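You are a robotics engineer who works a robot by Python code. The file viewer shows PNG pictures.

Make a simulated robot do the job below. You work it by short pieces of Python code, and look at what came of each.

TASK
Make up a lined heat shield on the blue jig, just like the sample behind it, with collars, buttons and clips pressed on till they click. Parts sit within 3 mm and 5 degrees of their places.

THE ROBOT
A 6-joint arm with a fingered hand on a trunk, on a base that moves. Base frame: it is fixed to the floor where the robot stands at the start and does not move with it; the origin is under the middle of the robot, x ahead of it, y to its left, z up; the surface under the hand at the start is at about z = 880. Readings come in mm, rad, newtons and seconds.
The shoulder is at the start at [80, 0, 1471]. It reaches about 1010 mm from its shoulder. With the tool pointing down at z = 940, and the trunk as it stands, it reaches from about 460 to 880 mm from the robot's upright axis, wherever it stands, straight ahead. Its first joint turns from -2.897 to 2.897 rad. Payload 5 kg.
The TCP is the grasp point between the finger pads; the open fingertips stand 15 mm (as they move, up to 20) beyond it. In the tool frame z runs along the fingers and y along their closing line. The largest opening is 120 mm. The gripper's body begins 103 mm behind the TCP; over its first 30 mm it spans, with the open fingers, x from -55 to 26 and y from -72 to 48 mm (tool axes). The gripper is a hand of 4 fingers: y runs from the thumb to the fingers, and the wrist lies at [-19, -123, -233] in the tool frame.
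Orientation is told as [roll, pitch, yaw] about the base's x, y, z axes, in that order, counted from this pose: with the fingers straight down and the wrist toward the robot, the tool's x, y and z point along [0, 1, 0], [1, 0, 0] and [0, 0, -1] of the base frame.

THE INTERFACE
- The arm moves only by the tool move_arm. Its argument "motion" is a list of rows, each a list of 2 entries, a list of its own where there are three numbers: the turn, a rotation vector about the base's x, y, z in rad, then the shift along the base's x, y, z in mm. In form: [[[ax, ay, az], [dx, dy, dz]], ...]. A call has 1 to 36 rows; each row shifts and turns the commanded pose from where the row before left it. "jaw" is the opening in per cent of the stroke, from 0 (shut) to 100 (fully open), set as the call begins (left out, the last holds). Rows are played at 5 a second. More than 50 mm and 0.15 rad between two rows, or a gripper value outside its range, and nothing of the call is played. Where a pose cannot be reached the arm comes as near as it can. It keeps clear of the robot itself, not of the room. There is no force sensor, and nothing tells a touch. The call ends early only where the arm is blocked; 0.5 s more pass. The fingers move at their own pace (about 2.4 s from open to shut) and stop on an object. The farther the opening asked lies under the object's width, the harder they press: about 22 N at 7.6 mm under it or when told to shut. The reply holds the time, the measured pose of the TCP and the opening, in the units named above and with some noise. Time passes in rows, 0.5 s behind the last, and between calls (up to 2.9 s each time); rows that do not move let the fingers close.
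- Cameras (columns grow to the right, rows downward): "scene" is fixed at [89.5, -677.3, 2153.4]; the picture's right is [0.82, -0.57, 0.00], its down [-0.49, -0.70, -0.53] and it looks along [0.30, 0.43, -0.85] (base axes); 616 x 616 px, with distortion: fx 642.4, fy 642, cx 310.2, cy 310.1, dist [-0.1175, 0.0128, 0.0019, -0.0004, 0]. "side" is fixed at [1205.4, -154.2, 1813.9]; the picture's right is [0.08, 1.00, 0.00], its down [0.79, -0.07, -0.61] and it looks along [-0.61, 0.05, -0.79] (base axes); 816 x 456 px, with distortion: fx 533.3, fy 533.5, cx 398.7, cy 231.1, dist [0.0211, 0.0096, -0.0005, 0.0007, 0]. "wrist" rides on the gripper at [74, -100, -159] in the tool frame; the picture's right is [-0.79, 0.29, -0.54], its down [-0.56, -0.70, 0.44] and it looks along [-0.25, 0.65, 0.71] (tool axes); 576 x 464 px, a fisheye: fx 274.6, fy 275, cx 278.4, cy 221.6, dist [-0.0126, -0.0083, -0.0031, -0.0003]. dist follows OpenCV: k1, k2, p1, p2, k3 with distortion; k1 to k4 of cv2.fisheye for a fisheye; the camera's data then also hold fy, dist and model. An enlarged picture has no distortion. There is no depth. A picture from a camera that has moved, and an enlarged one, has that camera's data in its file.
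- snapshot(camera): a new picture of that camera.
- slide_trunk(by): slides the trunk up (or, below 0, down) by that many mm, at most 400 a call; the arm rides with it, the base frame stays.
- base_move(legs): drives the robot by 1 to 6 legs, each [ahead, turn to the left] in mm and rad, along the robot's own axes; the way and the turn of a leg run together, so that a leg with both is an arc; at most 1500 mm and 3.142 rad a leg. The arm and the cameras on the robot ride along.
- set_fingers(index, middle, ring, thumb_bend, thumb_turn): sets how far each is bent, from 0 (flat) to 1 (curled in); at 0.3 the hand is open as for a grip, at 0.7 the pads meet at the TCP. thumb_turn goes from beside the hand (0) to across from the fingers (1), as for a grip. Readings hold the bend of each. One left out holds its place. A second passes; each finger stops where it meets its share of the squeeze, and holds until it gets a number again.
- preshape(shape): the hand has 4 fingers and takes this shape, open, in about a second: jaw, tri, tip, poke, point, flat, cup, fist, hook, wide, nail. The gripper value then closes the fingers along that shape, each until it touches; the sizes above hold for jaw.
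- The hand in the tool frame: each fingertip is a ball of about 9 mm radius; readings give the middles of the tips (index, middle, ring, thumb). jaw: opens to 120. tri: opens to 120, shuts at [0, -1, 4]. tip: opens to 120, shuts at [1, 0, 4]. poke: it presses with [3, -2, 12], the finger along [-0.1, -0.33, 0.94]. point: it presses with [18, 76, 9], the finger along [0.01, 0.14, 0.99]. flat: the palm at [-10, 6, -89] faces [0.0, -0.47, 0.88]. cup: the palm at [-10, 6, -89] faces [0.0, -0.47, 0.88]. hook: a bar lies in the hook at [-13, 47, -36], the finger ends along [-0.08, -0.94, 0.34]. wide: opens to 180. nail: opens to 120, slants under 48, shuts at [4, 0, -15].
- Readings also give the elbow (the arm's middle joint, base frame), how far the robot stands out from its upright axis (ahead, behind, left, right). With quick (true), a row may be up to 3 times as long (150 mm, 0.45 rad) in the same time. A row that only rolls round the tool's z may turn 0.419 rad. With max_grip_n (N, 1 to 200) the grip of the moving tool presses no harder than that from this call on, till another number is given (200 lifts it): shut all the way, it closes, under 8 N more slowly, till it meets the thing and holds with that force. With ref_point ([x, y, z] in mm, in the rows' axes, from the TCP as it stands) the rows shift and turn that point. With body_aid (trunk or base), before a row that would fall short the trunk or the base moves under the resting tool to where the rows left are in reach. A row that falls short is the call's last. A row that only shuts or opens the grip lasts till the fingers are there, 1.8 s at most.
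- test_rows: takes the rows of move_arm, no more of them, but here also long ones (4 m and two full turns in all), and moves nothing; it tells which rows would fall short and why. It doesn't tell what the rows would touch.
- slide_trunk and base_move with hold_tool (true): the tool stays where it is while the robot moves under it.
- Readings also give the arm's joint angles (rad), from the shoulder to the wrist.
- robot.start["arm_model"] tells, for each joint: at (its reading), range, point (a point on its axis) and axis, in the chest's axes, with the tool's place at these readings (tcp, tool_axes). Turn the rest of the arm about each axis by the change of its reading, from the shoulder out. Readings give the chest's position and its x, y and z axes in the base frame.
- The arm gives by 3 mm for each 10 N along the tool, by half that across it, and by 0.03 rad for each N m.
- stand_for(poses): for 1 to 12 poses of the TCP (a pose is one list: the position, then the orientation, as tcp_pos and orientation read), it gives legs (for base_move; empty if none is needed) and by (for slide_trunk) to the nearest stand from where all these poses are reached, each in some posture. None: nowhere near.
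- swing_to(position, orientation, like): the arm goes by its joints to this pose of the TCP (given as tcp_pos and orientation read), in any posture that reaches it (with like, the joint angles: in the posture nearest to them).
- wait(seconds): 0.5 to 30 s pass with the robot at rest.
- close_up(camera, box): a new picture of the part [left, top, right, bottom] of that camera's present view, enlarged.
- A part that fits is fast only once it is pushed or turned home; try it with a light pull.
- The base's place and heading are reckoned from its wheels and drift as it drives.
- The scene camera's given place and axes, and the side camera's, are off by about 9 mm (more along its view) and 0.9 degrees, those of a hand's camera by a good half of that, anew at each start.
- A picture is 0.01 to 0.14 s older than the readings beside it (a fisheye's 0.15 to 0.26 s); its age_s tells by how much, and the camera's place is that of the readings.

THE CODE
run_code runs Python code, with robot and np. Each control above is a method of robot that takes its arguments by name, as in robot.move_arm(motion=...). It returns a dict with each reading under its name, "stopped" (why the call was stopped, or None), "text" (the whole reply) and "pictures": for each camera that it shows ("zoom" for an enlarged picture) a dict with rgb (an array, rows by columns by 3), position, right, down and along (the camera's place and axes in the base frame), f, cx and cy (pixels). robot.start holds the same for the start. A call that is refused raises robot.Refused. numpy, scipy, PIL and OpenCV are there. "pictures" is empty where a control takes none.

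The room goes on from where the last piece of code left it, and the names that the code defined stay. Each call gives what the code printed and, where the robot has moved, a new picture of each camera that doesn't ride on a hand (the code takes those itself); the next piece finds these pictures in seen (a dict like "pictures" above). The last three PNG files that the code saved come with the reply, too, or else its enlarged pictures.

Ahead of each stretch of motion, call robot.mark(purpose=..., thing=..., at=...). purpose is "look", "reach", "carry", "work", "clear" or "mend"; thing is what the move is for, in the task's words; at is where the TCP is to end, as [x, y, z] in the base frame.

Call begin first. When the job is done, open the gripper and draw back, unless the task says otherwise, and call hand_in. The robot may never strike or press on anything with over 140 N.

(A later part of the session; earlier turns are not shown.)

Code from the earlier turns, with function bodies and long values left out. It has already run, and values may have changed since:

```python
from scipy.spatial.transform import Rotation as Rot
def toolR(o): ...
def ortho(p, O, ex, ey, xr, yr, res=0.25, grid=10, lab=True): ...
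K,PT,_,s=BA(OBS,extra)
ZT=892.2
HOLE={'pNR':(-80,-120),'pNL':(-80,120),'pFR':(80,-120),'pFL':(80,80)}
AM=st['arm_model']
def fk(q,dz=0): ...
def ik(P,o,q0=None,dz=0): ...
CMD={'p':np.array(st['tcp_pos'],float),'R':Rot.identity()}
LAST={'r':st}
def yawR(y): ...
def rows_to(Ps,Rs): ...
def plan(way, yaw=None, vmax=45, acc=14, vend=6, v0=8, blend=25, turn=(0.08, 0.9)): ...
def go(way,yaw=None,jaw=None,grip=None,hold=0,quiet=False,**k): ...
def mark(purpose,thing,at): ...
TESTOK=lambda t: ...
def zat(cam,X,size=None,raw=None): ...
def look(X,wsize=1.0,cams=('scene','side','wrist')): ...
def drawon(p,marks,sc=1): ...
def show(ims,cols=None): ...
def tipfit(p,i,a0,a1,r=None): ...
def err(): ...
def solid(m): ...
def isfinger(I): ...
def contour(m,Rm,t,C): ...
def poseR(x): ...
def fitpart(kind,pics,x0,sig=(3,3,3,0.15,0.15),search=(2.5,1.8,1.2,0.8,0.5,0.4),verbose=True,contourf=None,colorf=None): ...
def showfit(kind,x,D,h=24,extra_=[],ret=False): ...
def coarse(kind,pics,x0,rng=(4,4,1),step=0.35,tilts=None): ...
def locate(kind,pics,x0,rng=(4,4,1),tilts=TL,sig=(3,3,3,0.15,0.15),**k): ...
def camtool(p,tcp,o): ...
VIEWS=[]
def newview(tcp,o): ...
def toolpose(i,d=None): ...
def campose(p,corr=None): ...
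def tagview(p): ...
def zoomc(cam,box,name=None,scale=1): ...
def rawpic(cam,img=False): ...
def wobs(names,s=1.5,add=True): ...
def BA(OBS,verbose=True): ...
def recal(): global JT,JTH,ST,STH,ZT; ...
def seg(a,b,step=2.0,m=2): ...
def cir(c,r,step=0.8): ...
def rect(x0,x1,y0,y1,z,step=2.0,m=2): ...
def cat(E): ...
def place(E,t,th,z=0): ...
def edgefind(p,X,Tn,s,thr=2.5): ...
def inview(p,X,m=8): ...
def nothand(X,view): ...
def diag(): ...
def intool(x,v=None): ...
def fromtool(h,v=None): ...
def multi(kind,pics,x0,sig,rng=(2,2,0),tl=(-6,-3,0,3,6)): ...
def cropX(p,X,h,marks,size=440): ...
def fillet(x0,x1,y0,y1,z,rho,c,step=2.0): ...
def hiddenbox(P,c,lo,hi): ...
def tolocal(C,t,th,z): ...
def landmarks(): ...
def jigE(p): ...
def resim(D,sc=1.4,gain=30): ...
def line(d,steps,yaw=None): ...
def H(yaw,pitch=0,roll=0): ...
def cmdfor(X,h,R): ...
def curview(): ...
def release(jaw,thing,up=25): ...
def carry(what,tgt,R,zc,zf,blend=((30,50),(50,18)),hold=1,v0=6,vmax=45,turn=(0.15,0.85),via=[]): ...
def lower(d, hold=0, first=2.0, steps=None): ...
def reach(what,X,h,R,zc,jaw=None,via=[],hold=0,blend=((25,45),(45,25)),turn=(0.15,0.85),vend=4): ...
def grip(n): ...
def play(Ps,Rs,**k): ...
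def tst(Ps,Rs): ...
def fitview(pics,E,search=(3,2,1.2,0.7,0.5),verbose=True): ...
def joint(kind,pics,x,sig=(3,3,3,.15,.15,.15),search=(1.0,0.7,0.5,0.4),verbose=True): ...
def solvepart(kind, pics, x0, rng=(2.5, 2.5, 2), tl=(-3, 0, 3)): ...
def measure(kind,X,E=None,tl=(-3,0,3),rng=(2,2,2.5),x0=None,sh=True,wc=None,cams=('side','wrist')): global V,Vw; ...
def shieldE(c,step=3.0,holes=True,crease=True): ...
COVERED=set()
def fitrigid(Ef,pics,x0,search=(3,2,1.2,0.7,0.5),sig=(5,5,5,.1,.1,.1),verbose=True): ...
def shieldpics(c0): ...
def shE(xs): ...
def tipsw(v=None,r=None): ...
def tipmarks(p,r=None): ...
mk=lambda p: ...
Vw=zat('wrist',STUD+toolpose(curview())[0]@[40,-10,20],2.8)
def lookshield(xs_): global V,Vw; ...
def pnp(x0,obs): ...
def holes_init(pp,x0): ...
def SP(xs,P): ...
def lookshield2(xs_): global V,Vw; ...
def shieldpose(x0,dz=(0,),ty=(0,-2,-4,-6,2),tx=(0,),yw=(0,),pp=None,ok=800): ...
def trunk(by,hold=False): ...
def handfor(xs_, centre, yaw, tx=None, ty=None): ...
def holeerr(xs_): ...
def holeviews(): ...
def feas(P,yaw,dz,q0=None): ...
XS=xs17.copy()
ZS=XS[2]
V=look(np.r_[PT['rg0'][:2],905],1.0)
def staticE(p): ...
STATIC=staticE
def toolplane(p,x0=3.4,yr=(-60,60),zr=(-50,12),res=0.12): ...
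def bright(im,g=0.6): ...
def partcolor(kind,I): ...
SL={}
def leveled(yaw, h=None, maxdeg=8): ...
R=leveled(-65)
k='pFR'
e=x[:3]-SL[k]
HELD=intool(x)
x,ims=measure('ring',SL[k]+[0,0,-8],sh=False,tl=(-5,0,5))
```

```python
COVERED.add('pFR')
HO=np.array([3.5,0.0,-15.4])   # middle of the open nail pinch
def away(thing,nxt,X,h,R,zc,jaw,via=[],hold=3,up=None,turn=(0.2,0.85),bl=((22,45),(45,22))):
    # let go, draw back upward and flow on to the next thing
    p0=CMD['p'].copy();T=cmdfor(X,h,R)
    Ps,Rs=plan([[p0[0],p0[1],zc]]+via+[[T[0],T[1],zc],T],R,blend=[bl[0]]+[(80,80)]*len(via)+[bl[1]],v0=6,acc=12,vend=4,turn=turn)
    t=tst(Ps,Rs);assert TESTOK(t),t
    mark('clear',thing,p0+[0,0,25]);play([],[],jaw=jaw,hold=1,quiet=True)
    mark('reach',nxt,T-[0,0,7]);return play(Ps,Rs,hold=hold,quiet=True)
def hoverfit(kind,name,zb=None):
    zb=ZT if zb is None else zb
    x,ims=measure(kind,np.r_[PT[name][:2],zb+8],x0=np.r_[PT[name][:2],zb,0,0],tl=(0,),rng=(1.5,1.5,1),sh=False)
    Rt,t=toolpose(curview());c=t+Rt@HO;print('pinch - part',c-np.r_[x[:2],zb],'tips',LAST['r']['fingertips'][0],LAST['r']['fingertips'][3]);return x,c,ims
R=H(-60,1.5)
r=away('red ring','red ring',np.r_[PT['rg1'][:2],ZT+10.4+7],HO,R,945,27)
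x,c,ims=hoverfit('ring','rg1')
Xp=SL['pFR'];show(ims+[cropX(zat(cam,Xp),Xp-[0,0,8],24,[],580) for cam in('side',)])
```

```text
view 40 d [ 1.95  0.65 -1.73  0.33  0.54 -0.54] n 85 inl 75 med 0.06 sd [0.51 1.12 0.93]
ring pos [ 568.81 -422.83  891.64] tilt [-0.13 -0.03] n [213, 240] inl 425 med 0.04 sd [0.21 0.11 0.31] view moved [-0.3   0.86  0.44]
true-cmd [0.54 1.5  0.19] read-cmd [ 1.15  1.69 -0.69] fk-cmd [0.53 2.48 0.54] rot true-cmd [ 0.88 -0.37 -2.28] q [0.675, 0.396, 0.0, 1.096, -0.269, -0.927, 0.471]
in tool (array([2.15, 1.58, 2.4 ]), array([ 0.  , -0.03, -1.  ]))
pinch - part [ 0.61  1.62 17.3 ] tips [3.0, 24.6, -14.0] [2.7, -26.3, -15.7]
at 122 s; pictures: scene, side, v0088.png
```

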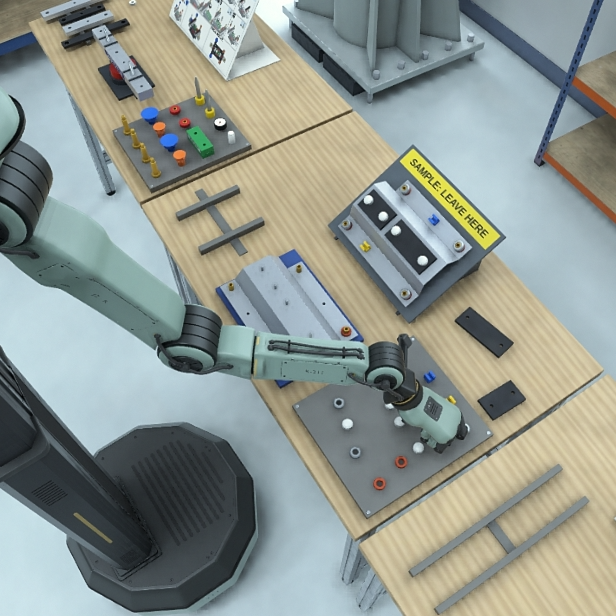

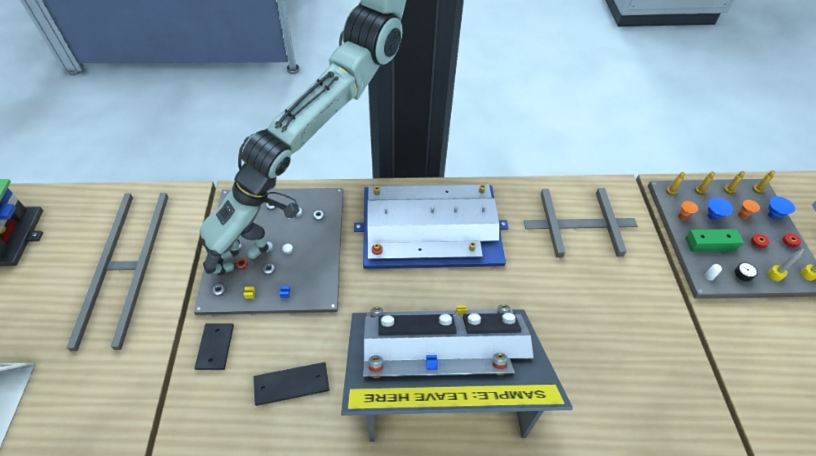

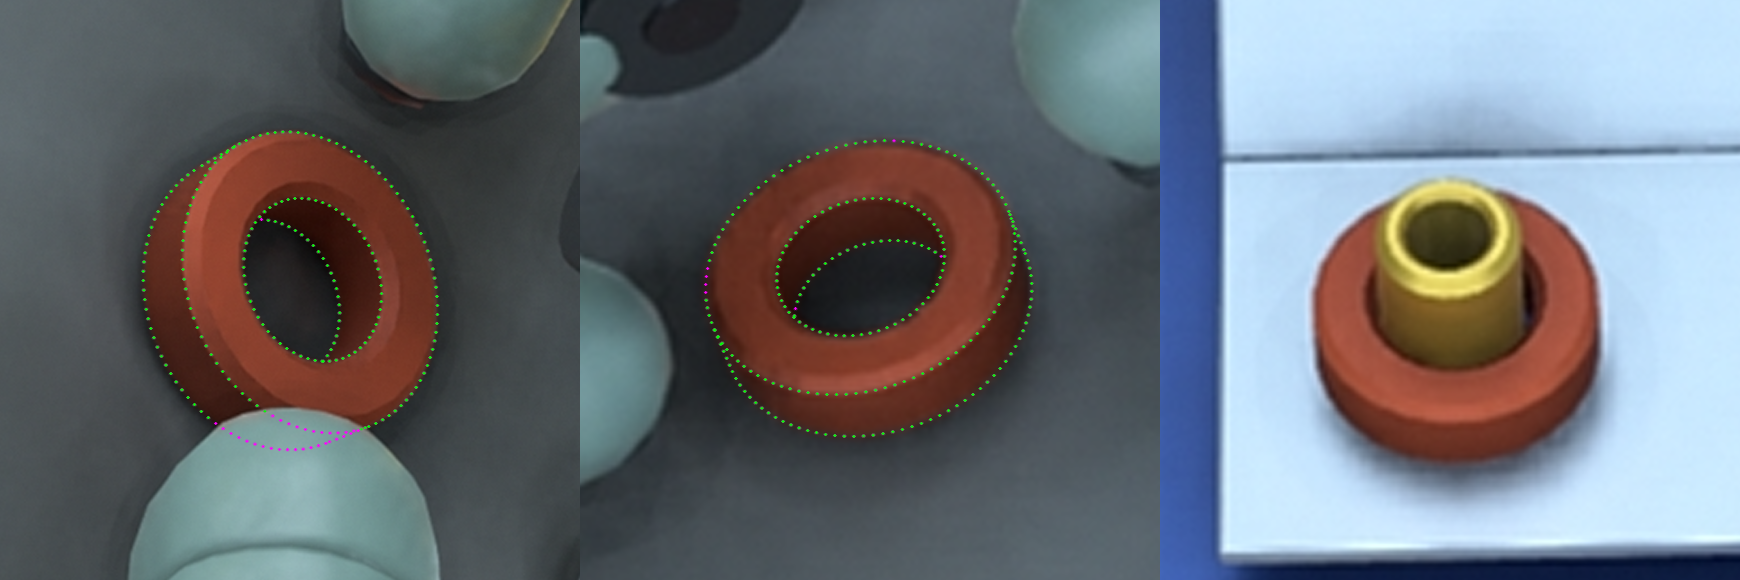

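```python
def hoverfit(kind,name,zb=None,new=True):
    global V,Vw
    zb=ZT if zb is None else zb
    if new:
        X=np.r_[PT[name][:2],zb+8];V=look(X,1.0,('side','wrist'));Rt,t=toolpose(curview());Vw=zat('wrist',np.r_[X[:2],900]+Rt@[45,-15,0],2.8)
        fitview([Vw,V['wrist']],STATIC(Vw))
    x0=np.r_[PT[name][:2],zb,0,0]
    xs_=coarse(kind,[V['side']],x0,(1.5,1.5,0));xs_,_=fitpart(kind,[V['side']],xs_,sig=(2,2,.01,.002,.002),search=(0.8,0.5,0.4))
    # bring the wrist view onto the part, then all together
    xw=coarse(kind,[V['wrist']],xs_,(3,3,0));xw,_=fitpart(kind,[V['wrist']],xw,sig=(2,2,.01,.002,.002),search=(0.8,0.5),verbose=False)
    VIEWS[curview()]['d'][3:5]+=(xs_-xw)[:2]
    x,D=joint(kind,[V['wrist'],V['side']],xs_,sig=(2,2,.02,.003,.003));diag();ims=showfit(kind,x,D,ret=True)
    Rt,t=toolpose(curview());c=t+Rt@HO;print('pinch - part',c-np.r_[x[:2],zb],'tips',LAST['r']['fingertips'][0],LAST['r']['fingertips'][3]);return x,c,ims
def takeit(x,c,hgt=10.4,n=5):
    d=np.r_[x[:2],x[2]+hgt]-c;print('down',d)
    lower(d,steps=[2.5,3,1.5]);return grip(n)
x,c,ims=hoverfit('ring','rg1',new=False)
assert np.linalg.norm((c-x[:3])[:2])<3 and 15<c[2]-ZT<20
r=takeit(x,c)
x,ims=measure('ring',np.r_[PT['rg1'][:2],900],x0=np.r_[x[:2]+[-1,2],ZT,0,0],tl=(0,),sh=False)
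print(tipsw()-[0,0,ZT]);show(ims)
```

```text
ring pos [ 569.18 -422.66  892.18] tilt deg [ 0. -0.] n [240] inl 218 med 0.07 sd [0.04 0.03 0.01] [0.11 0.11]
ring pos [ 569.18 -422.66  892.18] tilt [ 0.02 -0.01] n [214, 240] inl 423 med 0.04 sd [0.04 0.04 0.02] view moved [0.01 0.62 0.45]
true-cmd [0.84 1.25 0.21] read-cmd [ 1.15  1.69 -0.69] fk-cmd [0.53 2.48 0.54] rot true-cmd [ 0.09  3.06 -2.9 ] q [0.675, 0.396, 0.0, 1.096, -0.269, -0.927, 0.471]
pinch - part [ 0.6   1.22 17.3 ] tips [3.0, 24.6, -14.0] [2.7, -26.3, -15.7]
down [-0.6  -1.22 -6.9 ]
t 123.2 stop None tcp [565.1, -424.1, 886.9] meas-cmd [ 0.05  1.2  -0.09] ori [-0.002, 0.03, -1.05] w 31.1 chestz 1556.9
   tips [[3.0, 24.6, -14.0], [-12.4, -5.0, -56.0], [-32.5, -8.5, -65.3], [2.7, -26.3, -15.7]] bend [0.71, 0.93, 0.95, 0.48, 1.0]
t 124.8 stop None tcp [564.7, -423.8, 886.7] meas-cmd [-0.35  1.5  -0.29] ori [-0.002, 0.03, -1.05] w 18.0 chestz 1555.9
   tips [[6.0, 16.4, -15.3], [-11.0, -5.5, -63.0], [-33.2, -8.4, -72.4], [3.0, -20.3, -16.8]] bend [0.73, 0.97, 0.99, 0.48, 1.0]
view 41 d [ 1.74  0.52 -1.72 -0.24  0.41 -0.68] n 84 inl 76 med 0.06 sd [0.52 1.13 0.91]
ring pos [ 568.62 -420.36  891.91] tilt [-1.7  -1.29] n [170, 195] inl 333 med 0.04 sd [0.24 0.12 0.35] view moved [-0.32  1.    0.48]
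true-cmd [-0.06  1.51  0.1 ] read-cmd [-0.35  1.5  -0.29] fk-cmd [-0.65  1.23  0.55] rot true-cmd [ 0.27 -0.38 -2.55] q [0.681, 0.4, 0.0, 1.072, -0.269, -0.906, 0.473]
in tool (array([ 4.86, -1.3 , -4.79]), array([-0.  , -0.06, -1.  ]))
[[ 578.55 -435.38    9.77]
 [ 553.51 -425.95   58.02]
 [ 532.93 -434.7    67.49]
 [ 557.71 -405.09   12.23]]
at 125 s; pictures: scene, side, v0089.png
```

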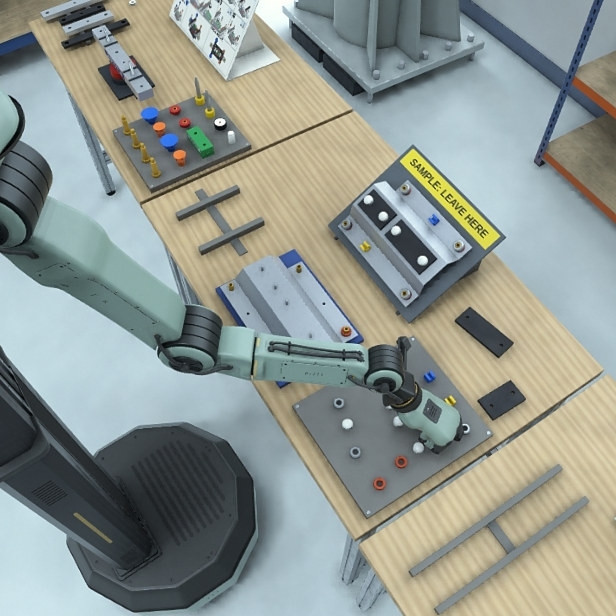

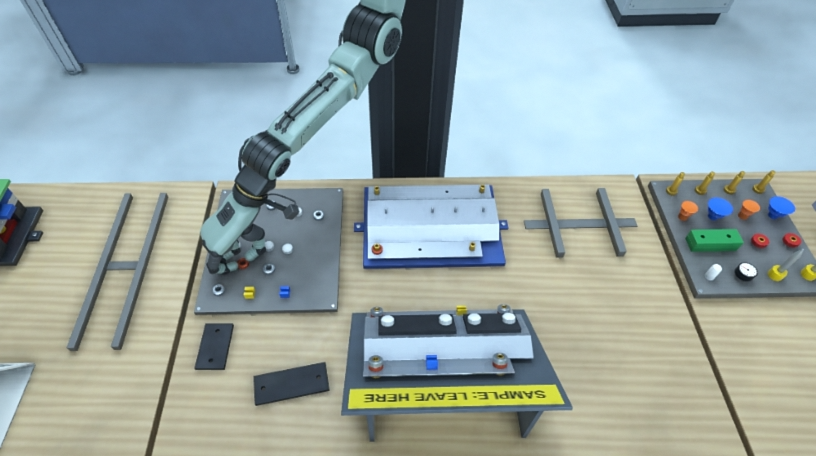

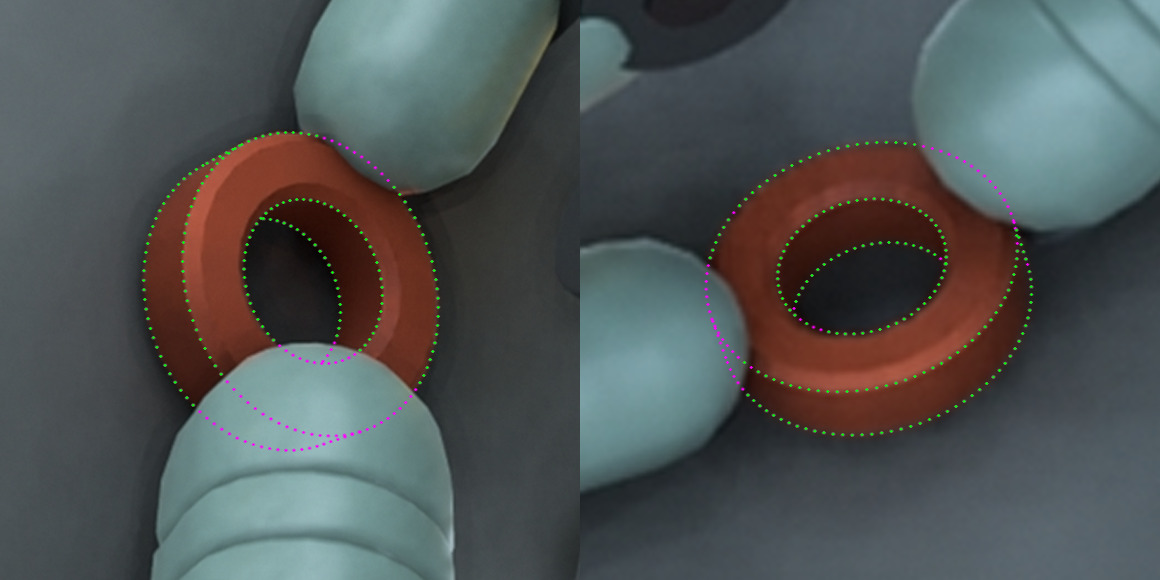

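```python
HELD=intool(x);HELD=(HELD[0]+[0,0,1.0],HELD[1])
def hoverat(kind,what,tgt,yaw,zc,zf,via=[],hov=4,tl=(-3,0,3),turn=(0.15,0.85)):
    global HELD
    R=leveled(yaw);print(R.as_euler('xyz',degrees=True))
    r=carry(what,tgt+[0,0,hov],R,zc,zf,blend=((28,45),(40,16)),hold=3,via=via,v0=4,turn=turn)
    return check(kind,tgt,tl)
def check(kind,tgt,tl=(-3,0,3),**kw):
    global HELD
    x,ims=measure(kind,fromtool(HELD)[:3]+[0,0,3],sh=False,tl=tl,**kw);HELD=intool(x);print('ERR',x[:3]-tgt);return x,ims
k='pFL'
x,ims=hoverat('ring','red ring',SL[k],-65,950,ZS)
show(ims)
```

```text
[ -0.25   3.62 -65.01]
t 129.0 stop None tcp [572.2, 58.9, 923.8] meas-cmd [0.84 2.2  0.61] ori [-0.007, 0.067, -1.134] w 13.9 chestz 1555.9
   tips [[5.1, 15.1, -13.8], [-11.4, -4.4, -67.1], [-33.0, -5.9, -75.6], [2.7, -20.2, -15.6]] bend [0.74, 1.0, 1.0, 0.48, 1.0]
view 42 d [-0.24  3.54  1.68  0.33  2.12  0.85] n 366 inl 239 med 0.13 sd [0.08 0.09 0.14]
ring pos [577.68  63.85 926.65] tilt [-2.86 -2.93] n [164, 188] inl 339 med 0.07 sd [0.1  0.06 0.14] view moved [ 0.05  0.04 -0.05]
true-cmd [0.88 2.25 1.1 ] read-cmd [0.84 2.2  0.61] fk-cmd [0.6  2.21 1.47] rot true-cmd [-0.45  3.94  1.66] q [-0.333, 0.187, 0.0, 1.503, -0.579, -1.618, 1.414]
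in tool (array([ 6.99, -2.27, -2.27]), array([-0.03, -0.13, -0.99]))
ERR [1.85 4.03 3.32]
at 129 s; pictures: scene, side, v0090.png
```

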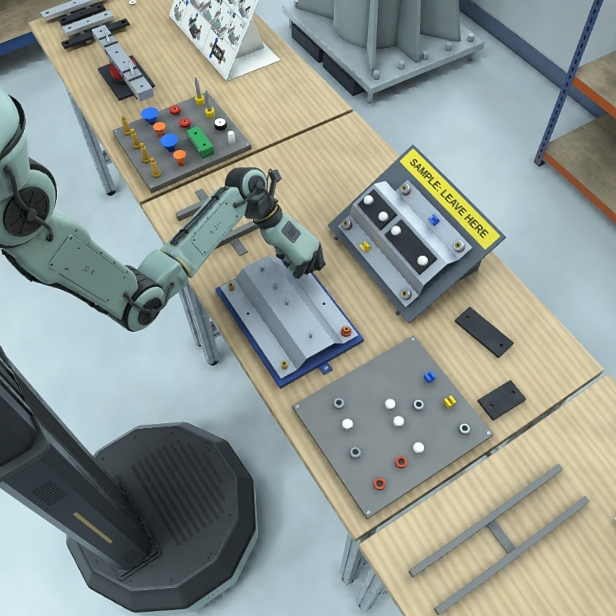

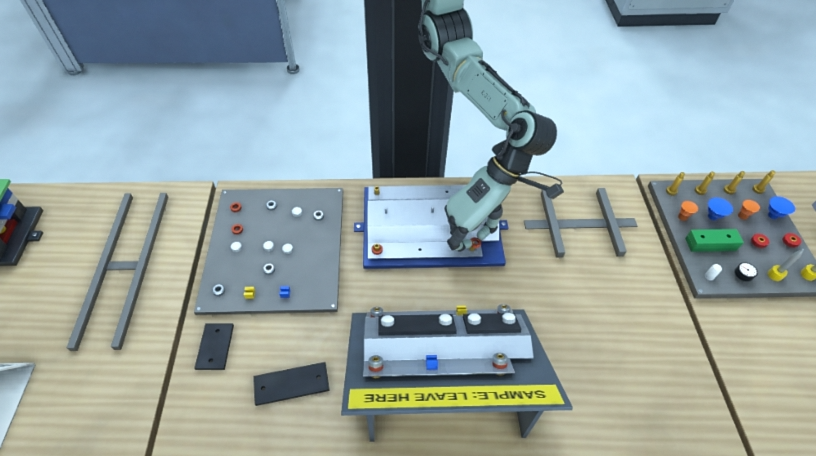

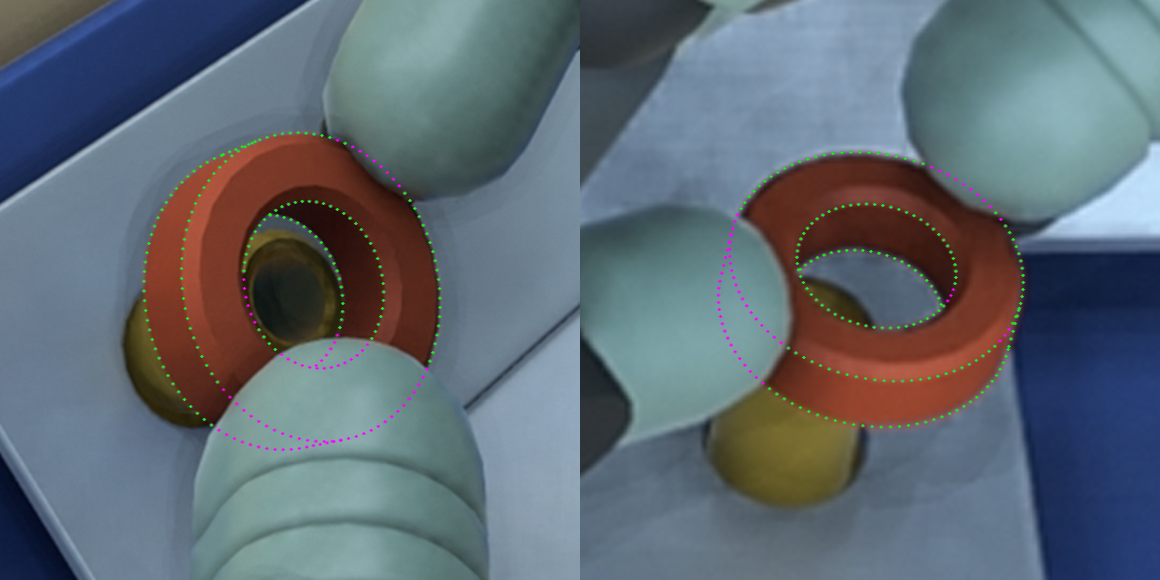

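```python
def adjust(x,tgt,gain=1.0,steps=(1,1.5,1),hold=2,tiltgain=1.0,zfirst=False):
    # bring the held part (bottom centre x) to tgt and upright, turning about the part
    Rt,t=toolpose(curview());dr=-np.array([x[3],x[4],0])*tiltgain
    s=np.cumsum(steps)/np.sum(steps);d=(tgt-x[:3])*[gain,gain,1];arm=t-x[:3]
    Ps=[CMD['p']+d*[u,u,u**1.5]+Rot.from_rotvec(dr*u).apply(arm)-arm for u in s];Rs=[Rot.from_rotvec(dr*u)*CMD['R'] for u in s]
    return play(Ps,Rs,hold=hold,test=False,quiet=True)
r=adjust(x,SL[k]+[0,0,1.8],tiltgain=0.85)
x,ims=check('ring',SL[k]);show(ims)
```

```text
view 43 d [-4.56 -0.15  2.26 -0.02  0.88 -0.02] n 251 inl 175 med 0.13 sd [0.11 0.09 0.15]
ring pos [575.58  58.62 924.24] tilt [-0.68 -0.62] n [162, 181] inl 319 med 0.05 sd [0.11 0.06 0.16] view moved [ 0.11  0.08 -0.04]
true-cmd [0.59 1.06 0.24] read-cmd [ 0.49  1.53 -0.1 ] fk-cmd [ 0.04  0.84 -0.21] rot true-cmd [-4.79  0.5   2.22] q [-0.298, 0.192, 0.0, 1.503, -0.529, -1.628, 1.374]
in tool (array([ 7.02, -2.24, -2.26]), array([-0.03, -0.13, -0.99]))
ERR [-0.25 -1.2   0.91]
at 130 s; pictures: scene, side, v0091.png
```

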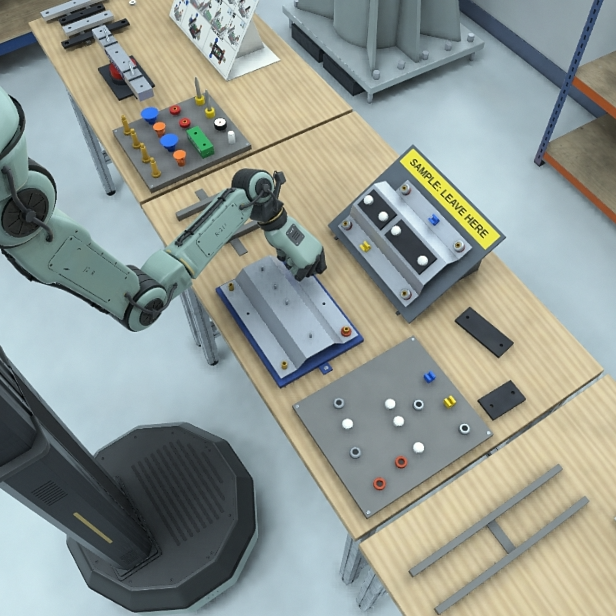

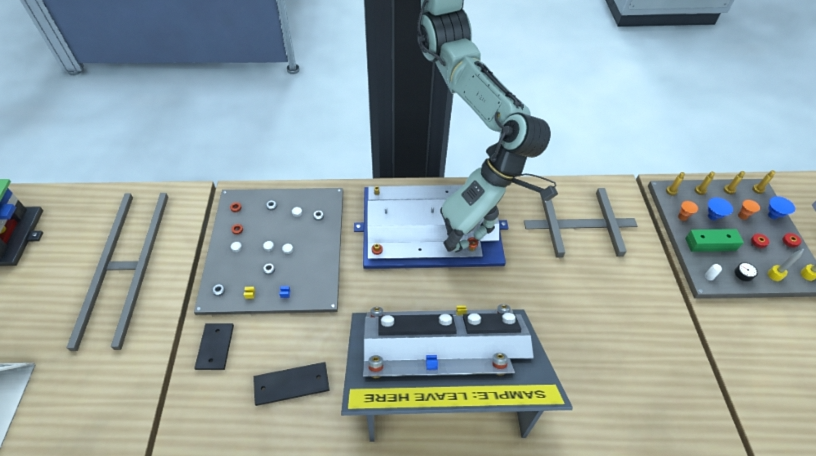

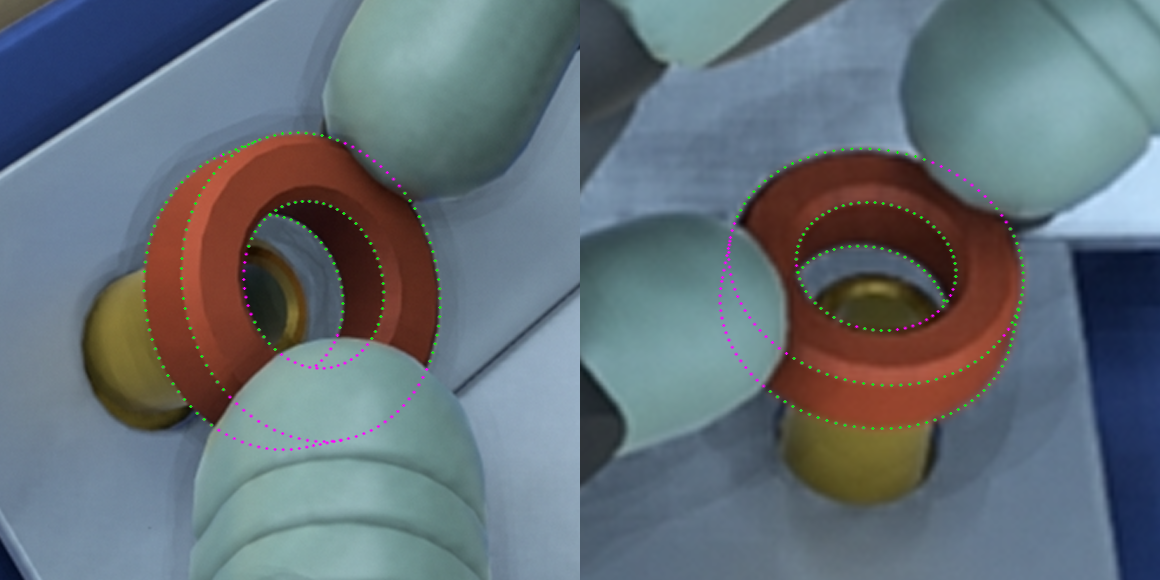

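```python
e=x[:3]-SL[k]
p0=CMD['p'];d=np.r_[-0.75*e[:2],0]
r=play([p0+d,p0+d+[0,0,-1.5],p0+d+[0,0,-3.5],p0+d+[0,0,-5.5]],[CMD['R']]*4,hold=2,test=False)
x,ims=check('ring',SL[k]);show(ims)
```

```text
t 131.4 stop None tcp [570.1, 55.2, 914.9] meas-cmd [ 0.5   1.53 -1.3 ] ori [-0.028, 0.114, -1.134] w 13.9 chestz 1555.9
   tips [[5.1, 15.1, -13.8], [-11.4, -4.4, -67.1], [-33.0, -5.9, -75.6], [2.7, -20.2, -15.6]] bend [0.73, 1.0, 1.0, 0.48, 1.0]
view 44 d [-4.87 -2.52  2.04 -0.73  0.69 -0.73] n 227 inl 161 med 0.13 sd [0.11 0.1  0.21]
ring pos [575.41  59.59 918.26] tilt [-0.23 -0.81] n [156, 167] inl 296 med 0.05 sd [0.12 0.06 0.17] view moved [ 0.15  0.11 -0.12]
true-cmd [-0.08  0.9  -0.55] read-cmd [ 0.5   1.53 -1.3 ] fk-cmd [0.65 1.07 0.79] rot true-cmd [-5.51 -1.24  2.2 ] q [-0.3, 0.194, 0.0, 1.487, -0.529, -1.616, 1.384]
in tool (array([ 7.4 , -2.34, -2.55]), array([-0.04, -0.12, -0.99]))
ERR [-0.42 -0.23 -5.07]
at 131 s; pictures: scene, side, v0092.png
```

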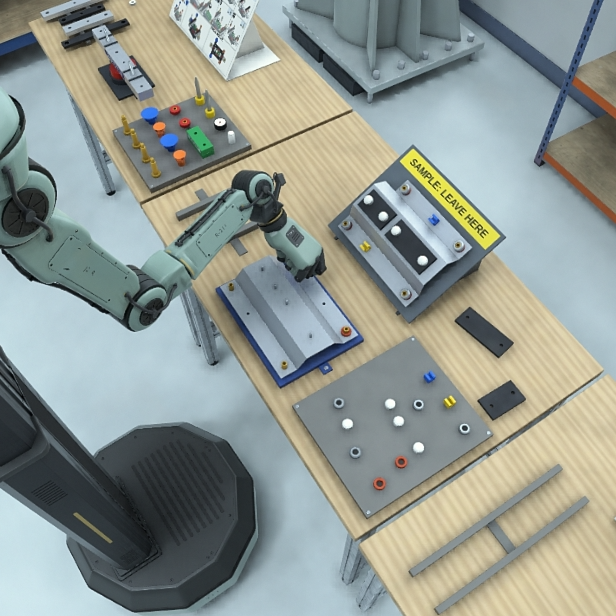

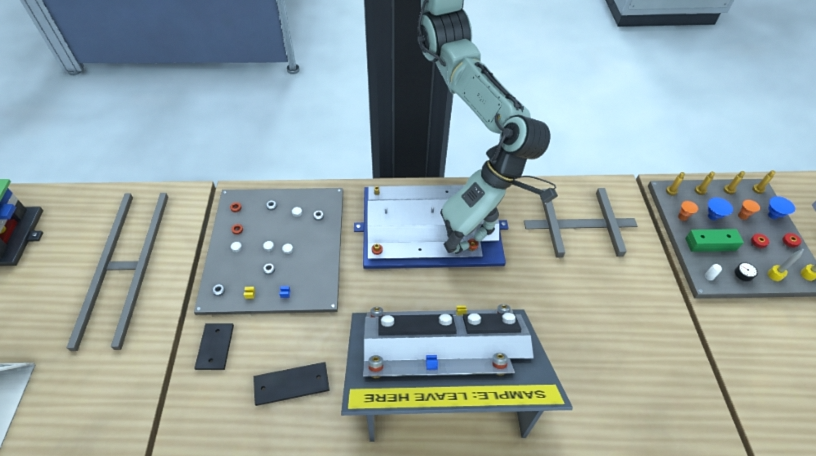

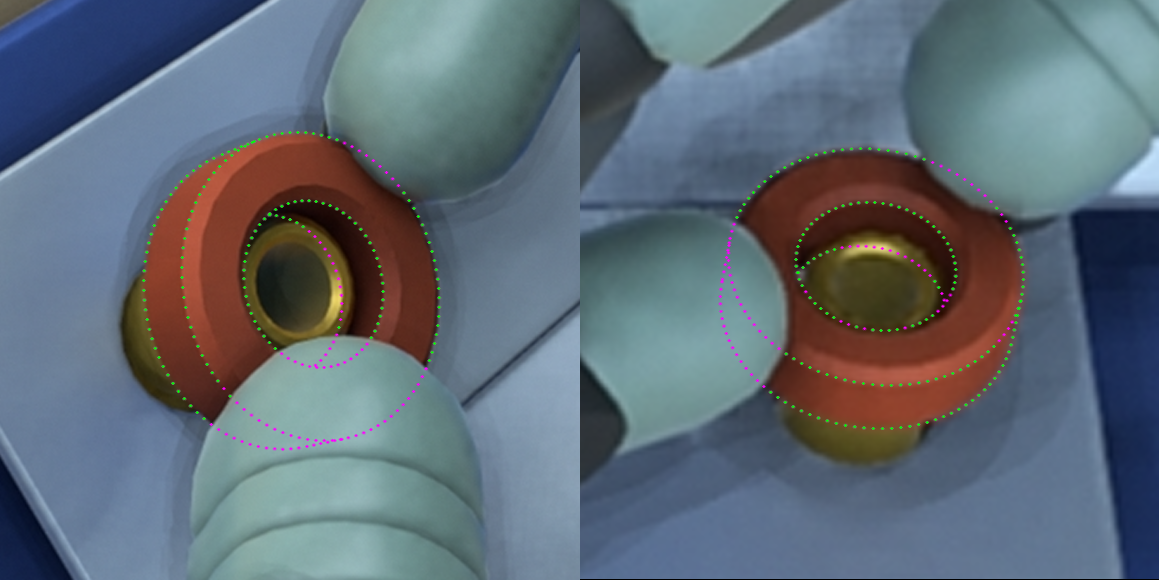

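```python
Rt,t=toolpose(curview())
Xk=t+Rt@[3,-45,-25]
Ps_=zat('side',t+Rt@[3,0,-25],1.1);Pw_=zat('wrist',t+Rt@[3,-15,-22],1.9)
def toolgrid(p,x0,yr=(-80,70),zr=(-60,10),res=0.1):
    Rt,t=toolpose(curview());return bright(ortho(p,t+Rt[:,0]*x0,Rt[:,1],Rt[:,2],yr,zr,res,5))
show([toolgrid(Ps_,12),toolgrid(Pw_,12)],1)
show([bright(Ps_['rgb']),bright(Pw_['rgb'])])
```

```text
at 131 s; pictures: v0093.png, v0094.png
```

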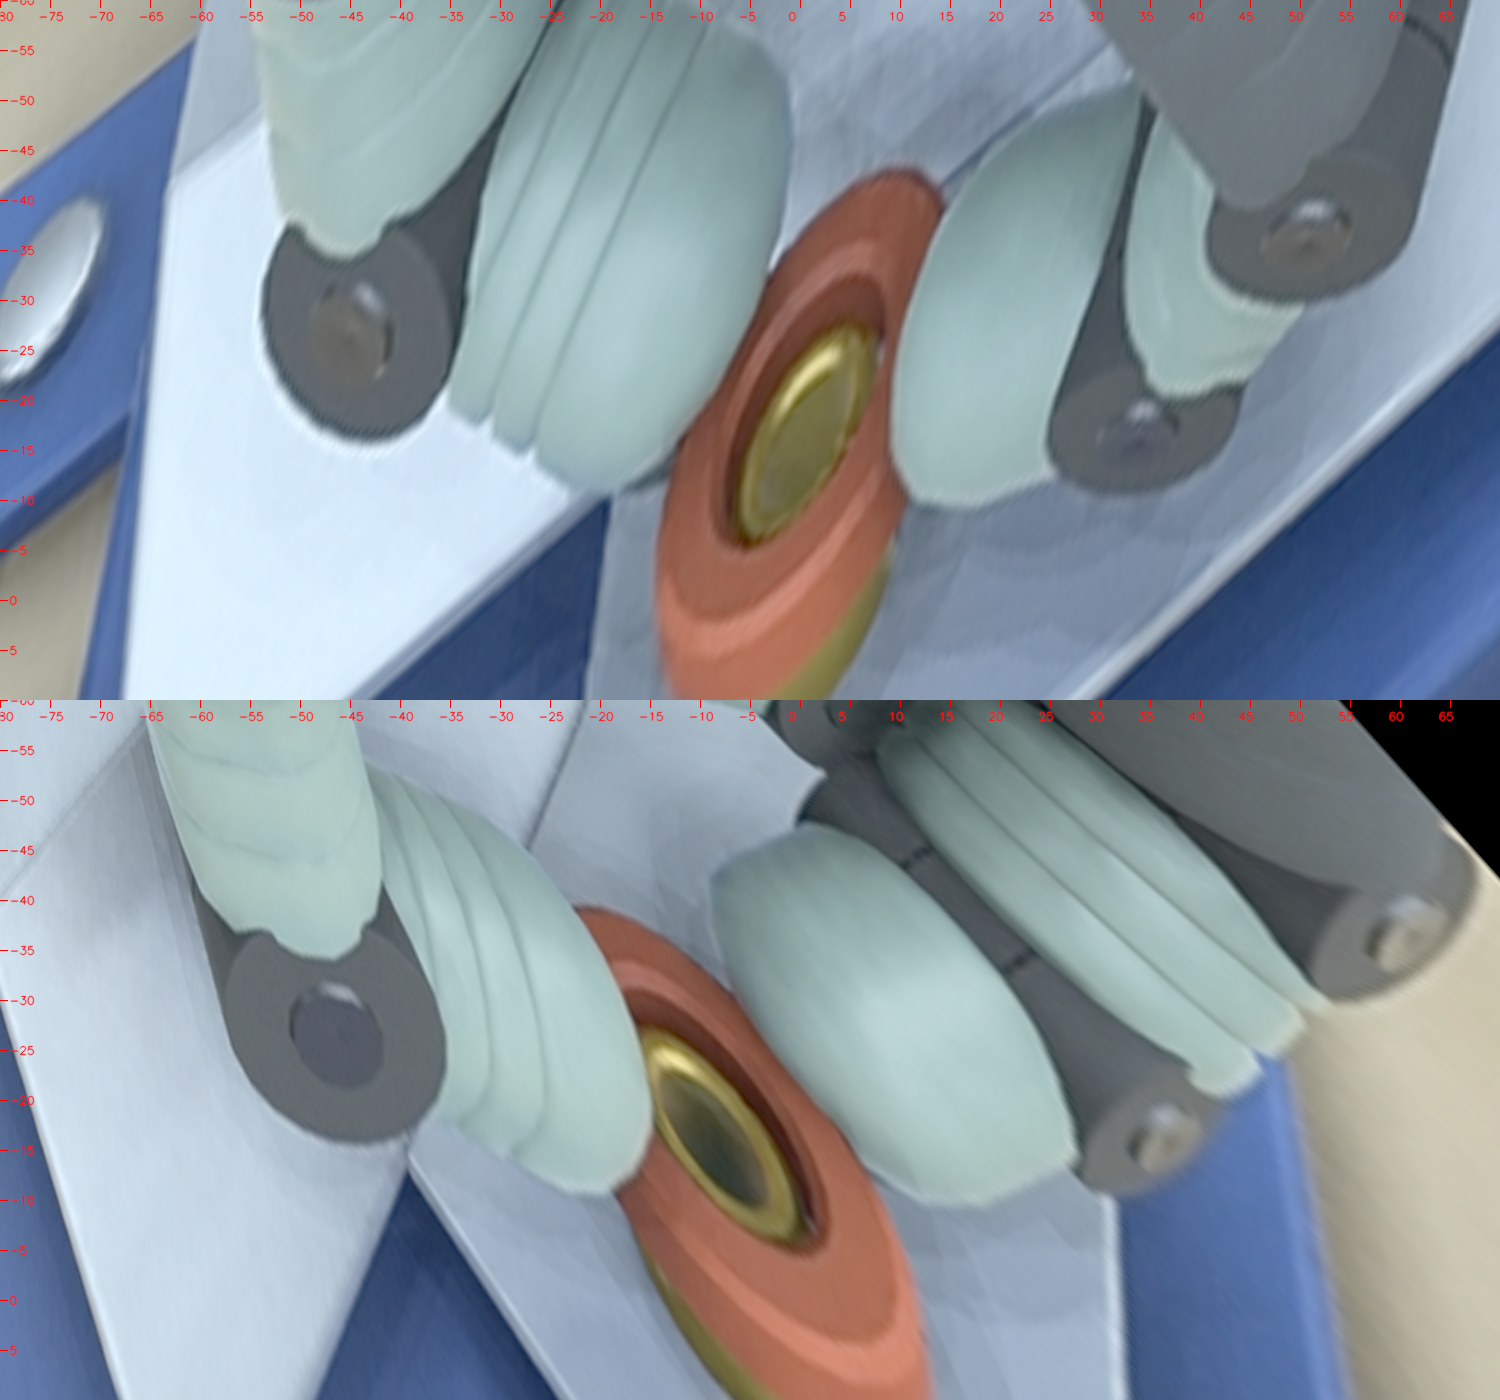

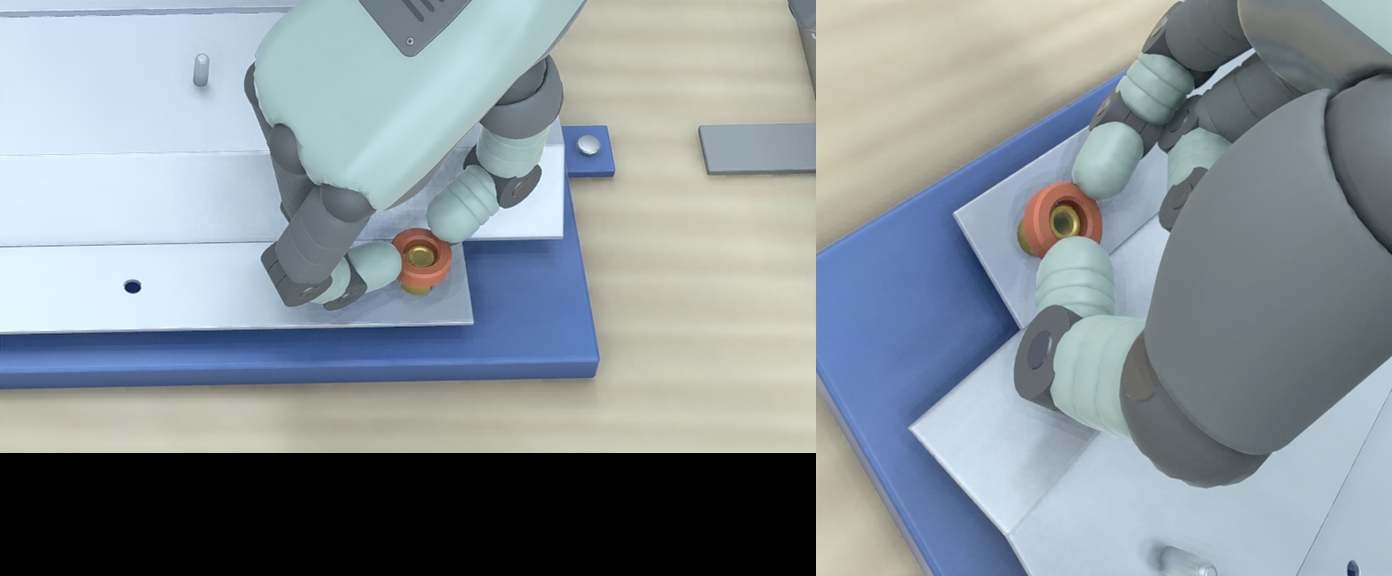

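```python
def cylpts(c,r,x0,x1):
    a=np.linspace(0,2*np.pi,24,endpoint=False);return np.array([[xx,c[0]+r*np.cos(b),c[1]+r*np.sin(b)] for xx in np.linspace(x0,x1,5) for b in a])
def knuckles(op=0):
    return {'thumbJ':cylpts((-45.5-op,-26.5),10.5,-8,13),'indexJ':cylpts((35+op*1.3,-18),9,-5,14),'indexJ2':cylpts((57+op,-37),9.5,-5,15)}
def shieldgap(P):
    L=(P-XS[:3])@poseR(XS);ax=np.abs(L[:,0]);top=np.clip((60-ax)/25,0,1)*25.4
    g=(L[:,2]-top)*np.where((ax>35)&(ax<60),0.707,1);on=(np.abs(L[:,1])<141)&(ax<101)&~((L[:,0]>60)&(L[:,1]>101))
    return np.where(on,g,L[:,2]+12).min()
def gaps(Rt,t):
    return {(k_,op):round(float(shieldgap(t+P@Rt.T)),1) for op in(0,6.5) for k_,P in knuckles(op).items()}
Rt,t=toolpose(curview())
for dz in(0,-6,-8,-10.5): print(dz,gaps(Rt,t+[0,0,dz]))
for kk in HOLE:
  for yaw in(-60,-65,-70,-75,-80,-90):
    R_=H(yaw,2).as_matrix()@toolR([0,0,0]);t_=np.r_[SL[kk][:2],ZS+0.5]-R_@[4.3,-2.2,-2.5];print(kk,yaw,gaps(R_,t_))
```

```text
0 {('thumbJ', 0): 12.5, ('indexJ', 0): 14.3, ('indexJ2', 0): 30.5, ('thumbJ', 6.5): 10.8, ('indexJ', 6.5): 13.4, ('indexJ2', 6.5): 30.4}
-6 {('thumbJ', 0): 8.2, ('indexJ', 0): 8.3, ('indexJ2', 0): 24.5, ('thumbJ', 6.5): 6.6, ('indexJ', 6.5): 7.4, ('indexJ2', 6.5): 24.4}
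-8 {('thumbJ', 0): 6.8, ('indexJ', 0): 6.3, ('indexJ2', 0): 22.5, ('thumbJ', 6.5): 5.2, ('indexJ', 6.5): 5.4, ('indexJ2', 6.5): 22.4}
-10.5 {('thumbJ', 0): 5.1, ('indexJ', 0): 3.8, ('indexJ2', 0): 20.0, ('thumbJ', 6.5): 3.4, ('indexJ', 6.5): 2.9, ('indexJ2', 6.5): 19.9}
pNR -60 {('thumbJ', 0): 15.5, ('indexJ', 0): 2.2, ('indexJ2', 0): 35.5, ('thumbJ', 6.5): 15.7, ('indexJ', 6.5): 17.5, ('indexJ2', 6.5): 35.3}
pNR -65 {('thumbJ', 0): 15.5, ('indexJ', 0): 8.9, ('indexJ2', 0): 35.5, ('thumbJ', 6.5): 15.7, ('indexJ', 6.5): 17.5, ('indexJ2', 6.5): 35.3}
pNR -70 {('thumbJ', 0): 15.5, ('indexJ', 0): 17.8, ('indexJ2', 0): 35.5, ('thumbJ', 6.5): 15.7, ('indexJ', 6.5): 17.5, ('indexJ2', 6.5): 35.3}
pNR -75 {('thumbJ', 0): 15.5, ('indexJ', 0): 17.8, ('indexJ2', 0): 35.5, ('thumbJ', 6.5): 15.7, ('indexJ', 6.5): 17.5, ('indexJ2', 6.5): 35.3}
pNR -80 {('thumbJ', 0): 15.5, ('indexJ', 0): 17.8, ('indexJ2', 0): 35.5, ('thumbJ', 6.5): 15.7, ('indexJ', 6.5): 17.5, ('indexJ2', 6.5): 35.3}
pNR -90 {('thumbJ', 0): 15.5, ('indexJ', 0): 17.8, ('indexJ2', 0): 35.5, ('thumbJ', 6.5): 15.7, ('indexJ', 6.5): 17.5, ('indexJ2', 6.5): 35.3}
pNL -60 {('thumbJ', 0): 27.4, ('indexJ', 0): -3.6, ('indexJ2', 0): -0.6, ('thumbJ', 6.5): 27.6, ('indexJ', 6.5): -7.2, ('indexJ2', 6.5): -2.3}
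pNL -65 {('thumbJ', 0): 27.4, ('indexJ', 0): -1.7, ('indexJ2', 0): 2.5, ('thumbJ', 6.5): 27.6, ('indexJ', 6.5): -4.8, ('indexJ2', 6.5): 0.2}
pNL -70 {('thumbJ', 0): 27.4, ('indexJ', 0): 0.4, ('indexJ2', 0): 5.9, ('thumbJ', 6.5): 27.6, ('indexJ', 6.5): -2.2, ('indexJ2', 6.5): 3.9}
pNL -75 {('thumbJ', 0): 27.4, ('indexJ', 0): 2.6, ('indexJ2', 0): 9.4, ('thumbJ', 6.5): 27.6, ('indexJ', 6.5): 0.5, ('indexJ2', 6.5): 7.8}
pNL -80 {('thumbJ', 0): 27.4, ('indexJ', 0): 5.6, ('indexJ2', 0): 13.0, ('thumbJ', 6.5): 27.6, ('indexJ', 6.5): 3.2, ('indexJ2', 6.5): 11.8}
pNL -90 {('thumbJ', 0): 27.4, ('indexJ', 0): 5.6, ('indexJ2', 0): 23.4, ('thumbJ', 6.5): 27.6, ('indexJ', 6.5): 5.3, ('indexJ2', 6.5): 23.1}
pFR -60 {('thumbJ', 0): 0.3, ('indexJ', 0): 17.8, ('indexJ2', 0): 35.5, ('thumbJ', 6.5): -2.0, ('indexJ', 6.5): 17.5, ('indexJ2', 6.5): 35.3}
pFR -65 {('thumbJ', 0): 2.5, ('indexJ', 0): 17.8, ('indexJ2', 0): 35.5, ('thumbJ', 6.5): 0.5, ('indexJ', 6.5): 17.5, ('indexJ2', 6.5): 35.3}
pFR -70 {('thumbJ', 0): 4.8, ('indexJ', 0): 17.8, ('indexJ2', 0): 35.5, ('thumbJ', 6.5): 3.1, ('indexJ', 6.5): 17.5, ('indexJ2', 6.5): 35.3}
pFR -75 {('thumbJ', 0): 7.2, ('indexJ', 0): 17.8, ('indexJ2', 0): 35.5, ('thumbJ', 6.5): 5.9, ('indexJ', 6.5): 17.5, ('indexJ2', 6.5): 35.3}
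pFR -80 {('thumbJ', 0): 9.8, ('indexJ', 0): 17.8, ('indexJ2', 0): 35.5, ('thumbJ', 6.5): 8.9, ('indexJ', 6.5): 17.5, ('indexJ2', 6.5): 35.3}
pFR -90 {('thumbJ', 0): 15.6, ('indexJ', 0): 17.8, ('indexJ2', 0): 35.5, ('thumbJ', 6.5): 15.8, ('indexJ', 6.5): 17.5, ('indexJ2', 6.5): 35.3}
pFL -60 {('thumbJ', 0): 0.7, ('indexJ', 0): 5.7, ('indexJ2', 0): 30.8, ('thumbJ', 6.5): -1.7, ('indexJ', 6.5): 5.4, ('indexJ2', 6.5): 35.2}
pFL -65 {('thumbJ', 0): 2.9, ('indexJ', 0): 5.7, ('indexJ2', 0): 23.4, ('thumbJ', 6.5): 0.9, ('indexJ', 6.5): 5.4, ('indexJ2', 6.5): 26.2}
pFL -70 {('thumbJ', 0): 5.2, ('indexJ', 0): 5.7, ('indexJ2', 0): 23.4, ('thumbJ', 6.5): 3.5, ('indexJ', 6.5): 5.4, ('indexJ2', 6.5): 23.2}
pFL -75 {('thumbJ', 0): 7.6, ('indexJ', 0): 5.7, ('indexJ2', 0): 23.4, ('thumbJ', 6.5): 6.3, ('indexJ', 6.5): 5.4, ('indexJ2', 6.5): 23.2}
pFL -80 {('thumbJ', 0): 10.1, ('indexJ', 0): 5.7, ('indexJ2', 0): 23.4, ('thumbJ', 6.5): 9.2, ('indexJ', 6.5): 5.4, ('indexJ2', 6.5): 23.2}
pFL -90 {('thumbJ', 0): 27.5, ('indexJ', 0): 5.7, ('indexJ2', 0): 23.4, ('thumbJ', 6.5): 27.7, ('indexJ', 6.5): 5.4, ('indexJ2', 6.5): 23.2}
at 131 s; pictures: none, as the robot has not moved
```

```python
r=lower([0.3,0.1,-10.8],hold=1,steps=[3,4.5,3.3])
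x,ims=check('ring',np.r_[SL[k][:2],ZS]);show(ims)
print(np.array(AM['range']).round(2).tolist())
for kk in('pNL','pNR'):
  for yaw in(-70,-75,-80,-85,-90,75,87,100):
    s=''
    for z in(903,925,950):
        q=np.array(AM['at'])
        for u in(.3,.6,1): q,c=ik(np.r_[SL[kk][:2],z],np.radians([0,2,yaw*u]),q,86)
        s+=' | q6 %.2f q7 %.2f ex %.0f'%(q[5],q[6],fk(q,86)[2][3][0])
    print(kk,yaw,s)
```

```text
t 132.4 stop None tcp [570.2, 55.5, 905.3] meas-cmd [ 0.3   1.73 -0.1 ] ori [-0.028, 0.114, -1.134] w 13.9 chestz 1555.9
   tips [[5.1, 15.1, -13.8], [-11.4, -4.4, -67.1], [-33.0, -5.9, -75.6], [2.7, -20.2, -15.6]] bend [0.73, 1.0, 1.0, 0.48, 1.0]
view 45 d [-5.15 -2.69  2.6  -0.34  1.36  0.64] n 166 inl 111 med 0.16 sd [0.13 0.13 0.29]
ring pos [576.18  60.17 908.04] tilt [-0.16  0.08] n [118, 127] inl 205 med 0.07 sd [0.15 0.08 0.2 ] view moved [ 0.33  0.16 -0.4 ]
true-cmd [0.5  1.62 0.54] read-cmd [ 0.3   1.73 -0.1 ] fk-cmd [-0.46  1.61 -0.66] rot true-cmd [-7.27  1.12  2.86] q [-0.302, 0.195, 0.0, 1.45, -0.529, -1.588, 1.4]
in tool (array([ 7.21, -2.11, -2.08]), array([-0.03, -0.12, -0.99]))
ERR [0.35 0.35 1.96]
[[-2.86, 2.86], [-1.15, 2.16], [0.0, 0.0], [0.03, 2.57], [-2.86, 2.86], [-2.01, 2.01], [-3.0, 3.0]]
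pNL -70  | q6 -1.81 q7 1.76 ex 87 | q6 -1.87 q7 1.72 ex 87 | q6 -1.93 q7 1.68 ex 88
pNL -75  | q6 -1.86 q7 1.83 ex 95 | q6 -1.91 q7 1.79 ex 95 | q6 -1.97 q7 1.75 ex 97
pNL -80  | q6 -1.90 q7 1.90 ex 103 | q6 -1.96 q7 1.86 ex 103 | q6 -2.02 q7 1.82 ex 105
pNL -85  | q6 -1.94 q7 1.97 ex 111 | q6 -2.00 q7 1.94 ex 111 | q6 -2.06 q7 1.89 ex 112
pNL -90  | q6 -1.98 q7 2.05 ex 119 | q6 -2.04 q7 2.01 ex 119 | q6 -2.10 q7 1.96 ex 120
pNL 75  | q6 -1.51 q7 -1.32 ex 65 | q6 -1.56 q7 -1.28 ex 66 | q6 -1.62 q7 -1.24 ex 68
pNL 87  | q6 -1.63 q7 -1.49 ex 90 | q6 -1.68 q7 -1.45 ex 90 | q6 -1.74 q7 -1.41 ex 92
pNL 100  | q6 -1.74 q7 -1.66 ex 115 | q6 -1.80 q7 -1.63 ex 115 | q6 -1.86 q7 -1.58 ex 117
pNR -70  | q6 -1.38 q7 1.15 ex 8 | q6 -1.43 q7 1.11 ex 8 | q6 -1.50 q7 1.07 ex 9
pNR -75  | q6 -1.44 q7 1.24 ex 16 | q6 -1.49 q7 1.20 ex 16 | q6 -1.55 q7 1.16 ex 18
pNR -80  | q6 -1.50 q7 1.32 ex 25 | q6 -1.55 q7 1.28 ex 25 | q6 -1.61 q7 1.24 ex 27
pNR -85  | q6 -1.56 q7 1.40 ex 34 | q6 -1.61 q7 1.36 ex 34 | q6 -1.67 q7 1.32 ex 36
pNR -90  | q6 -1.61 q7 1.48 ex 44 | q6 -1.67 q7 1.44 ex 44 | q6 -1.73 q7 1.40 ex 46
pNR 75  | q6 -1.87 q7 -1.86 ex 125 | q6 -1.92 q7 -1.82 ex 125 | q6 -1.98 q7 -1.78 ex 126
pNR 87  | q6 -1.95 q7 -2.02 ex 142 | q6 -2.01 q7 -1.98 ex 142 | q6 -2.07 q7 -1.94 ex 143
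pNR 100  | q6 -2.03 q7 -2.20 ex 159 | q6 -2.09 q7 -2.16 ex 158 | q6 -2.15 q7 -2.12 ex 159
at 132 s; pictures: scene, side, v0095.png
```

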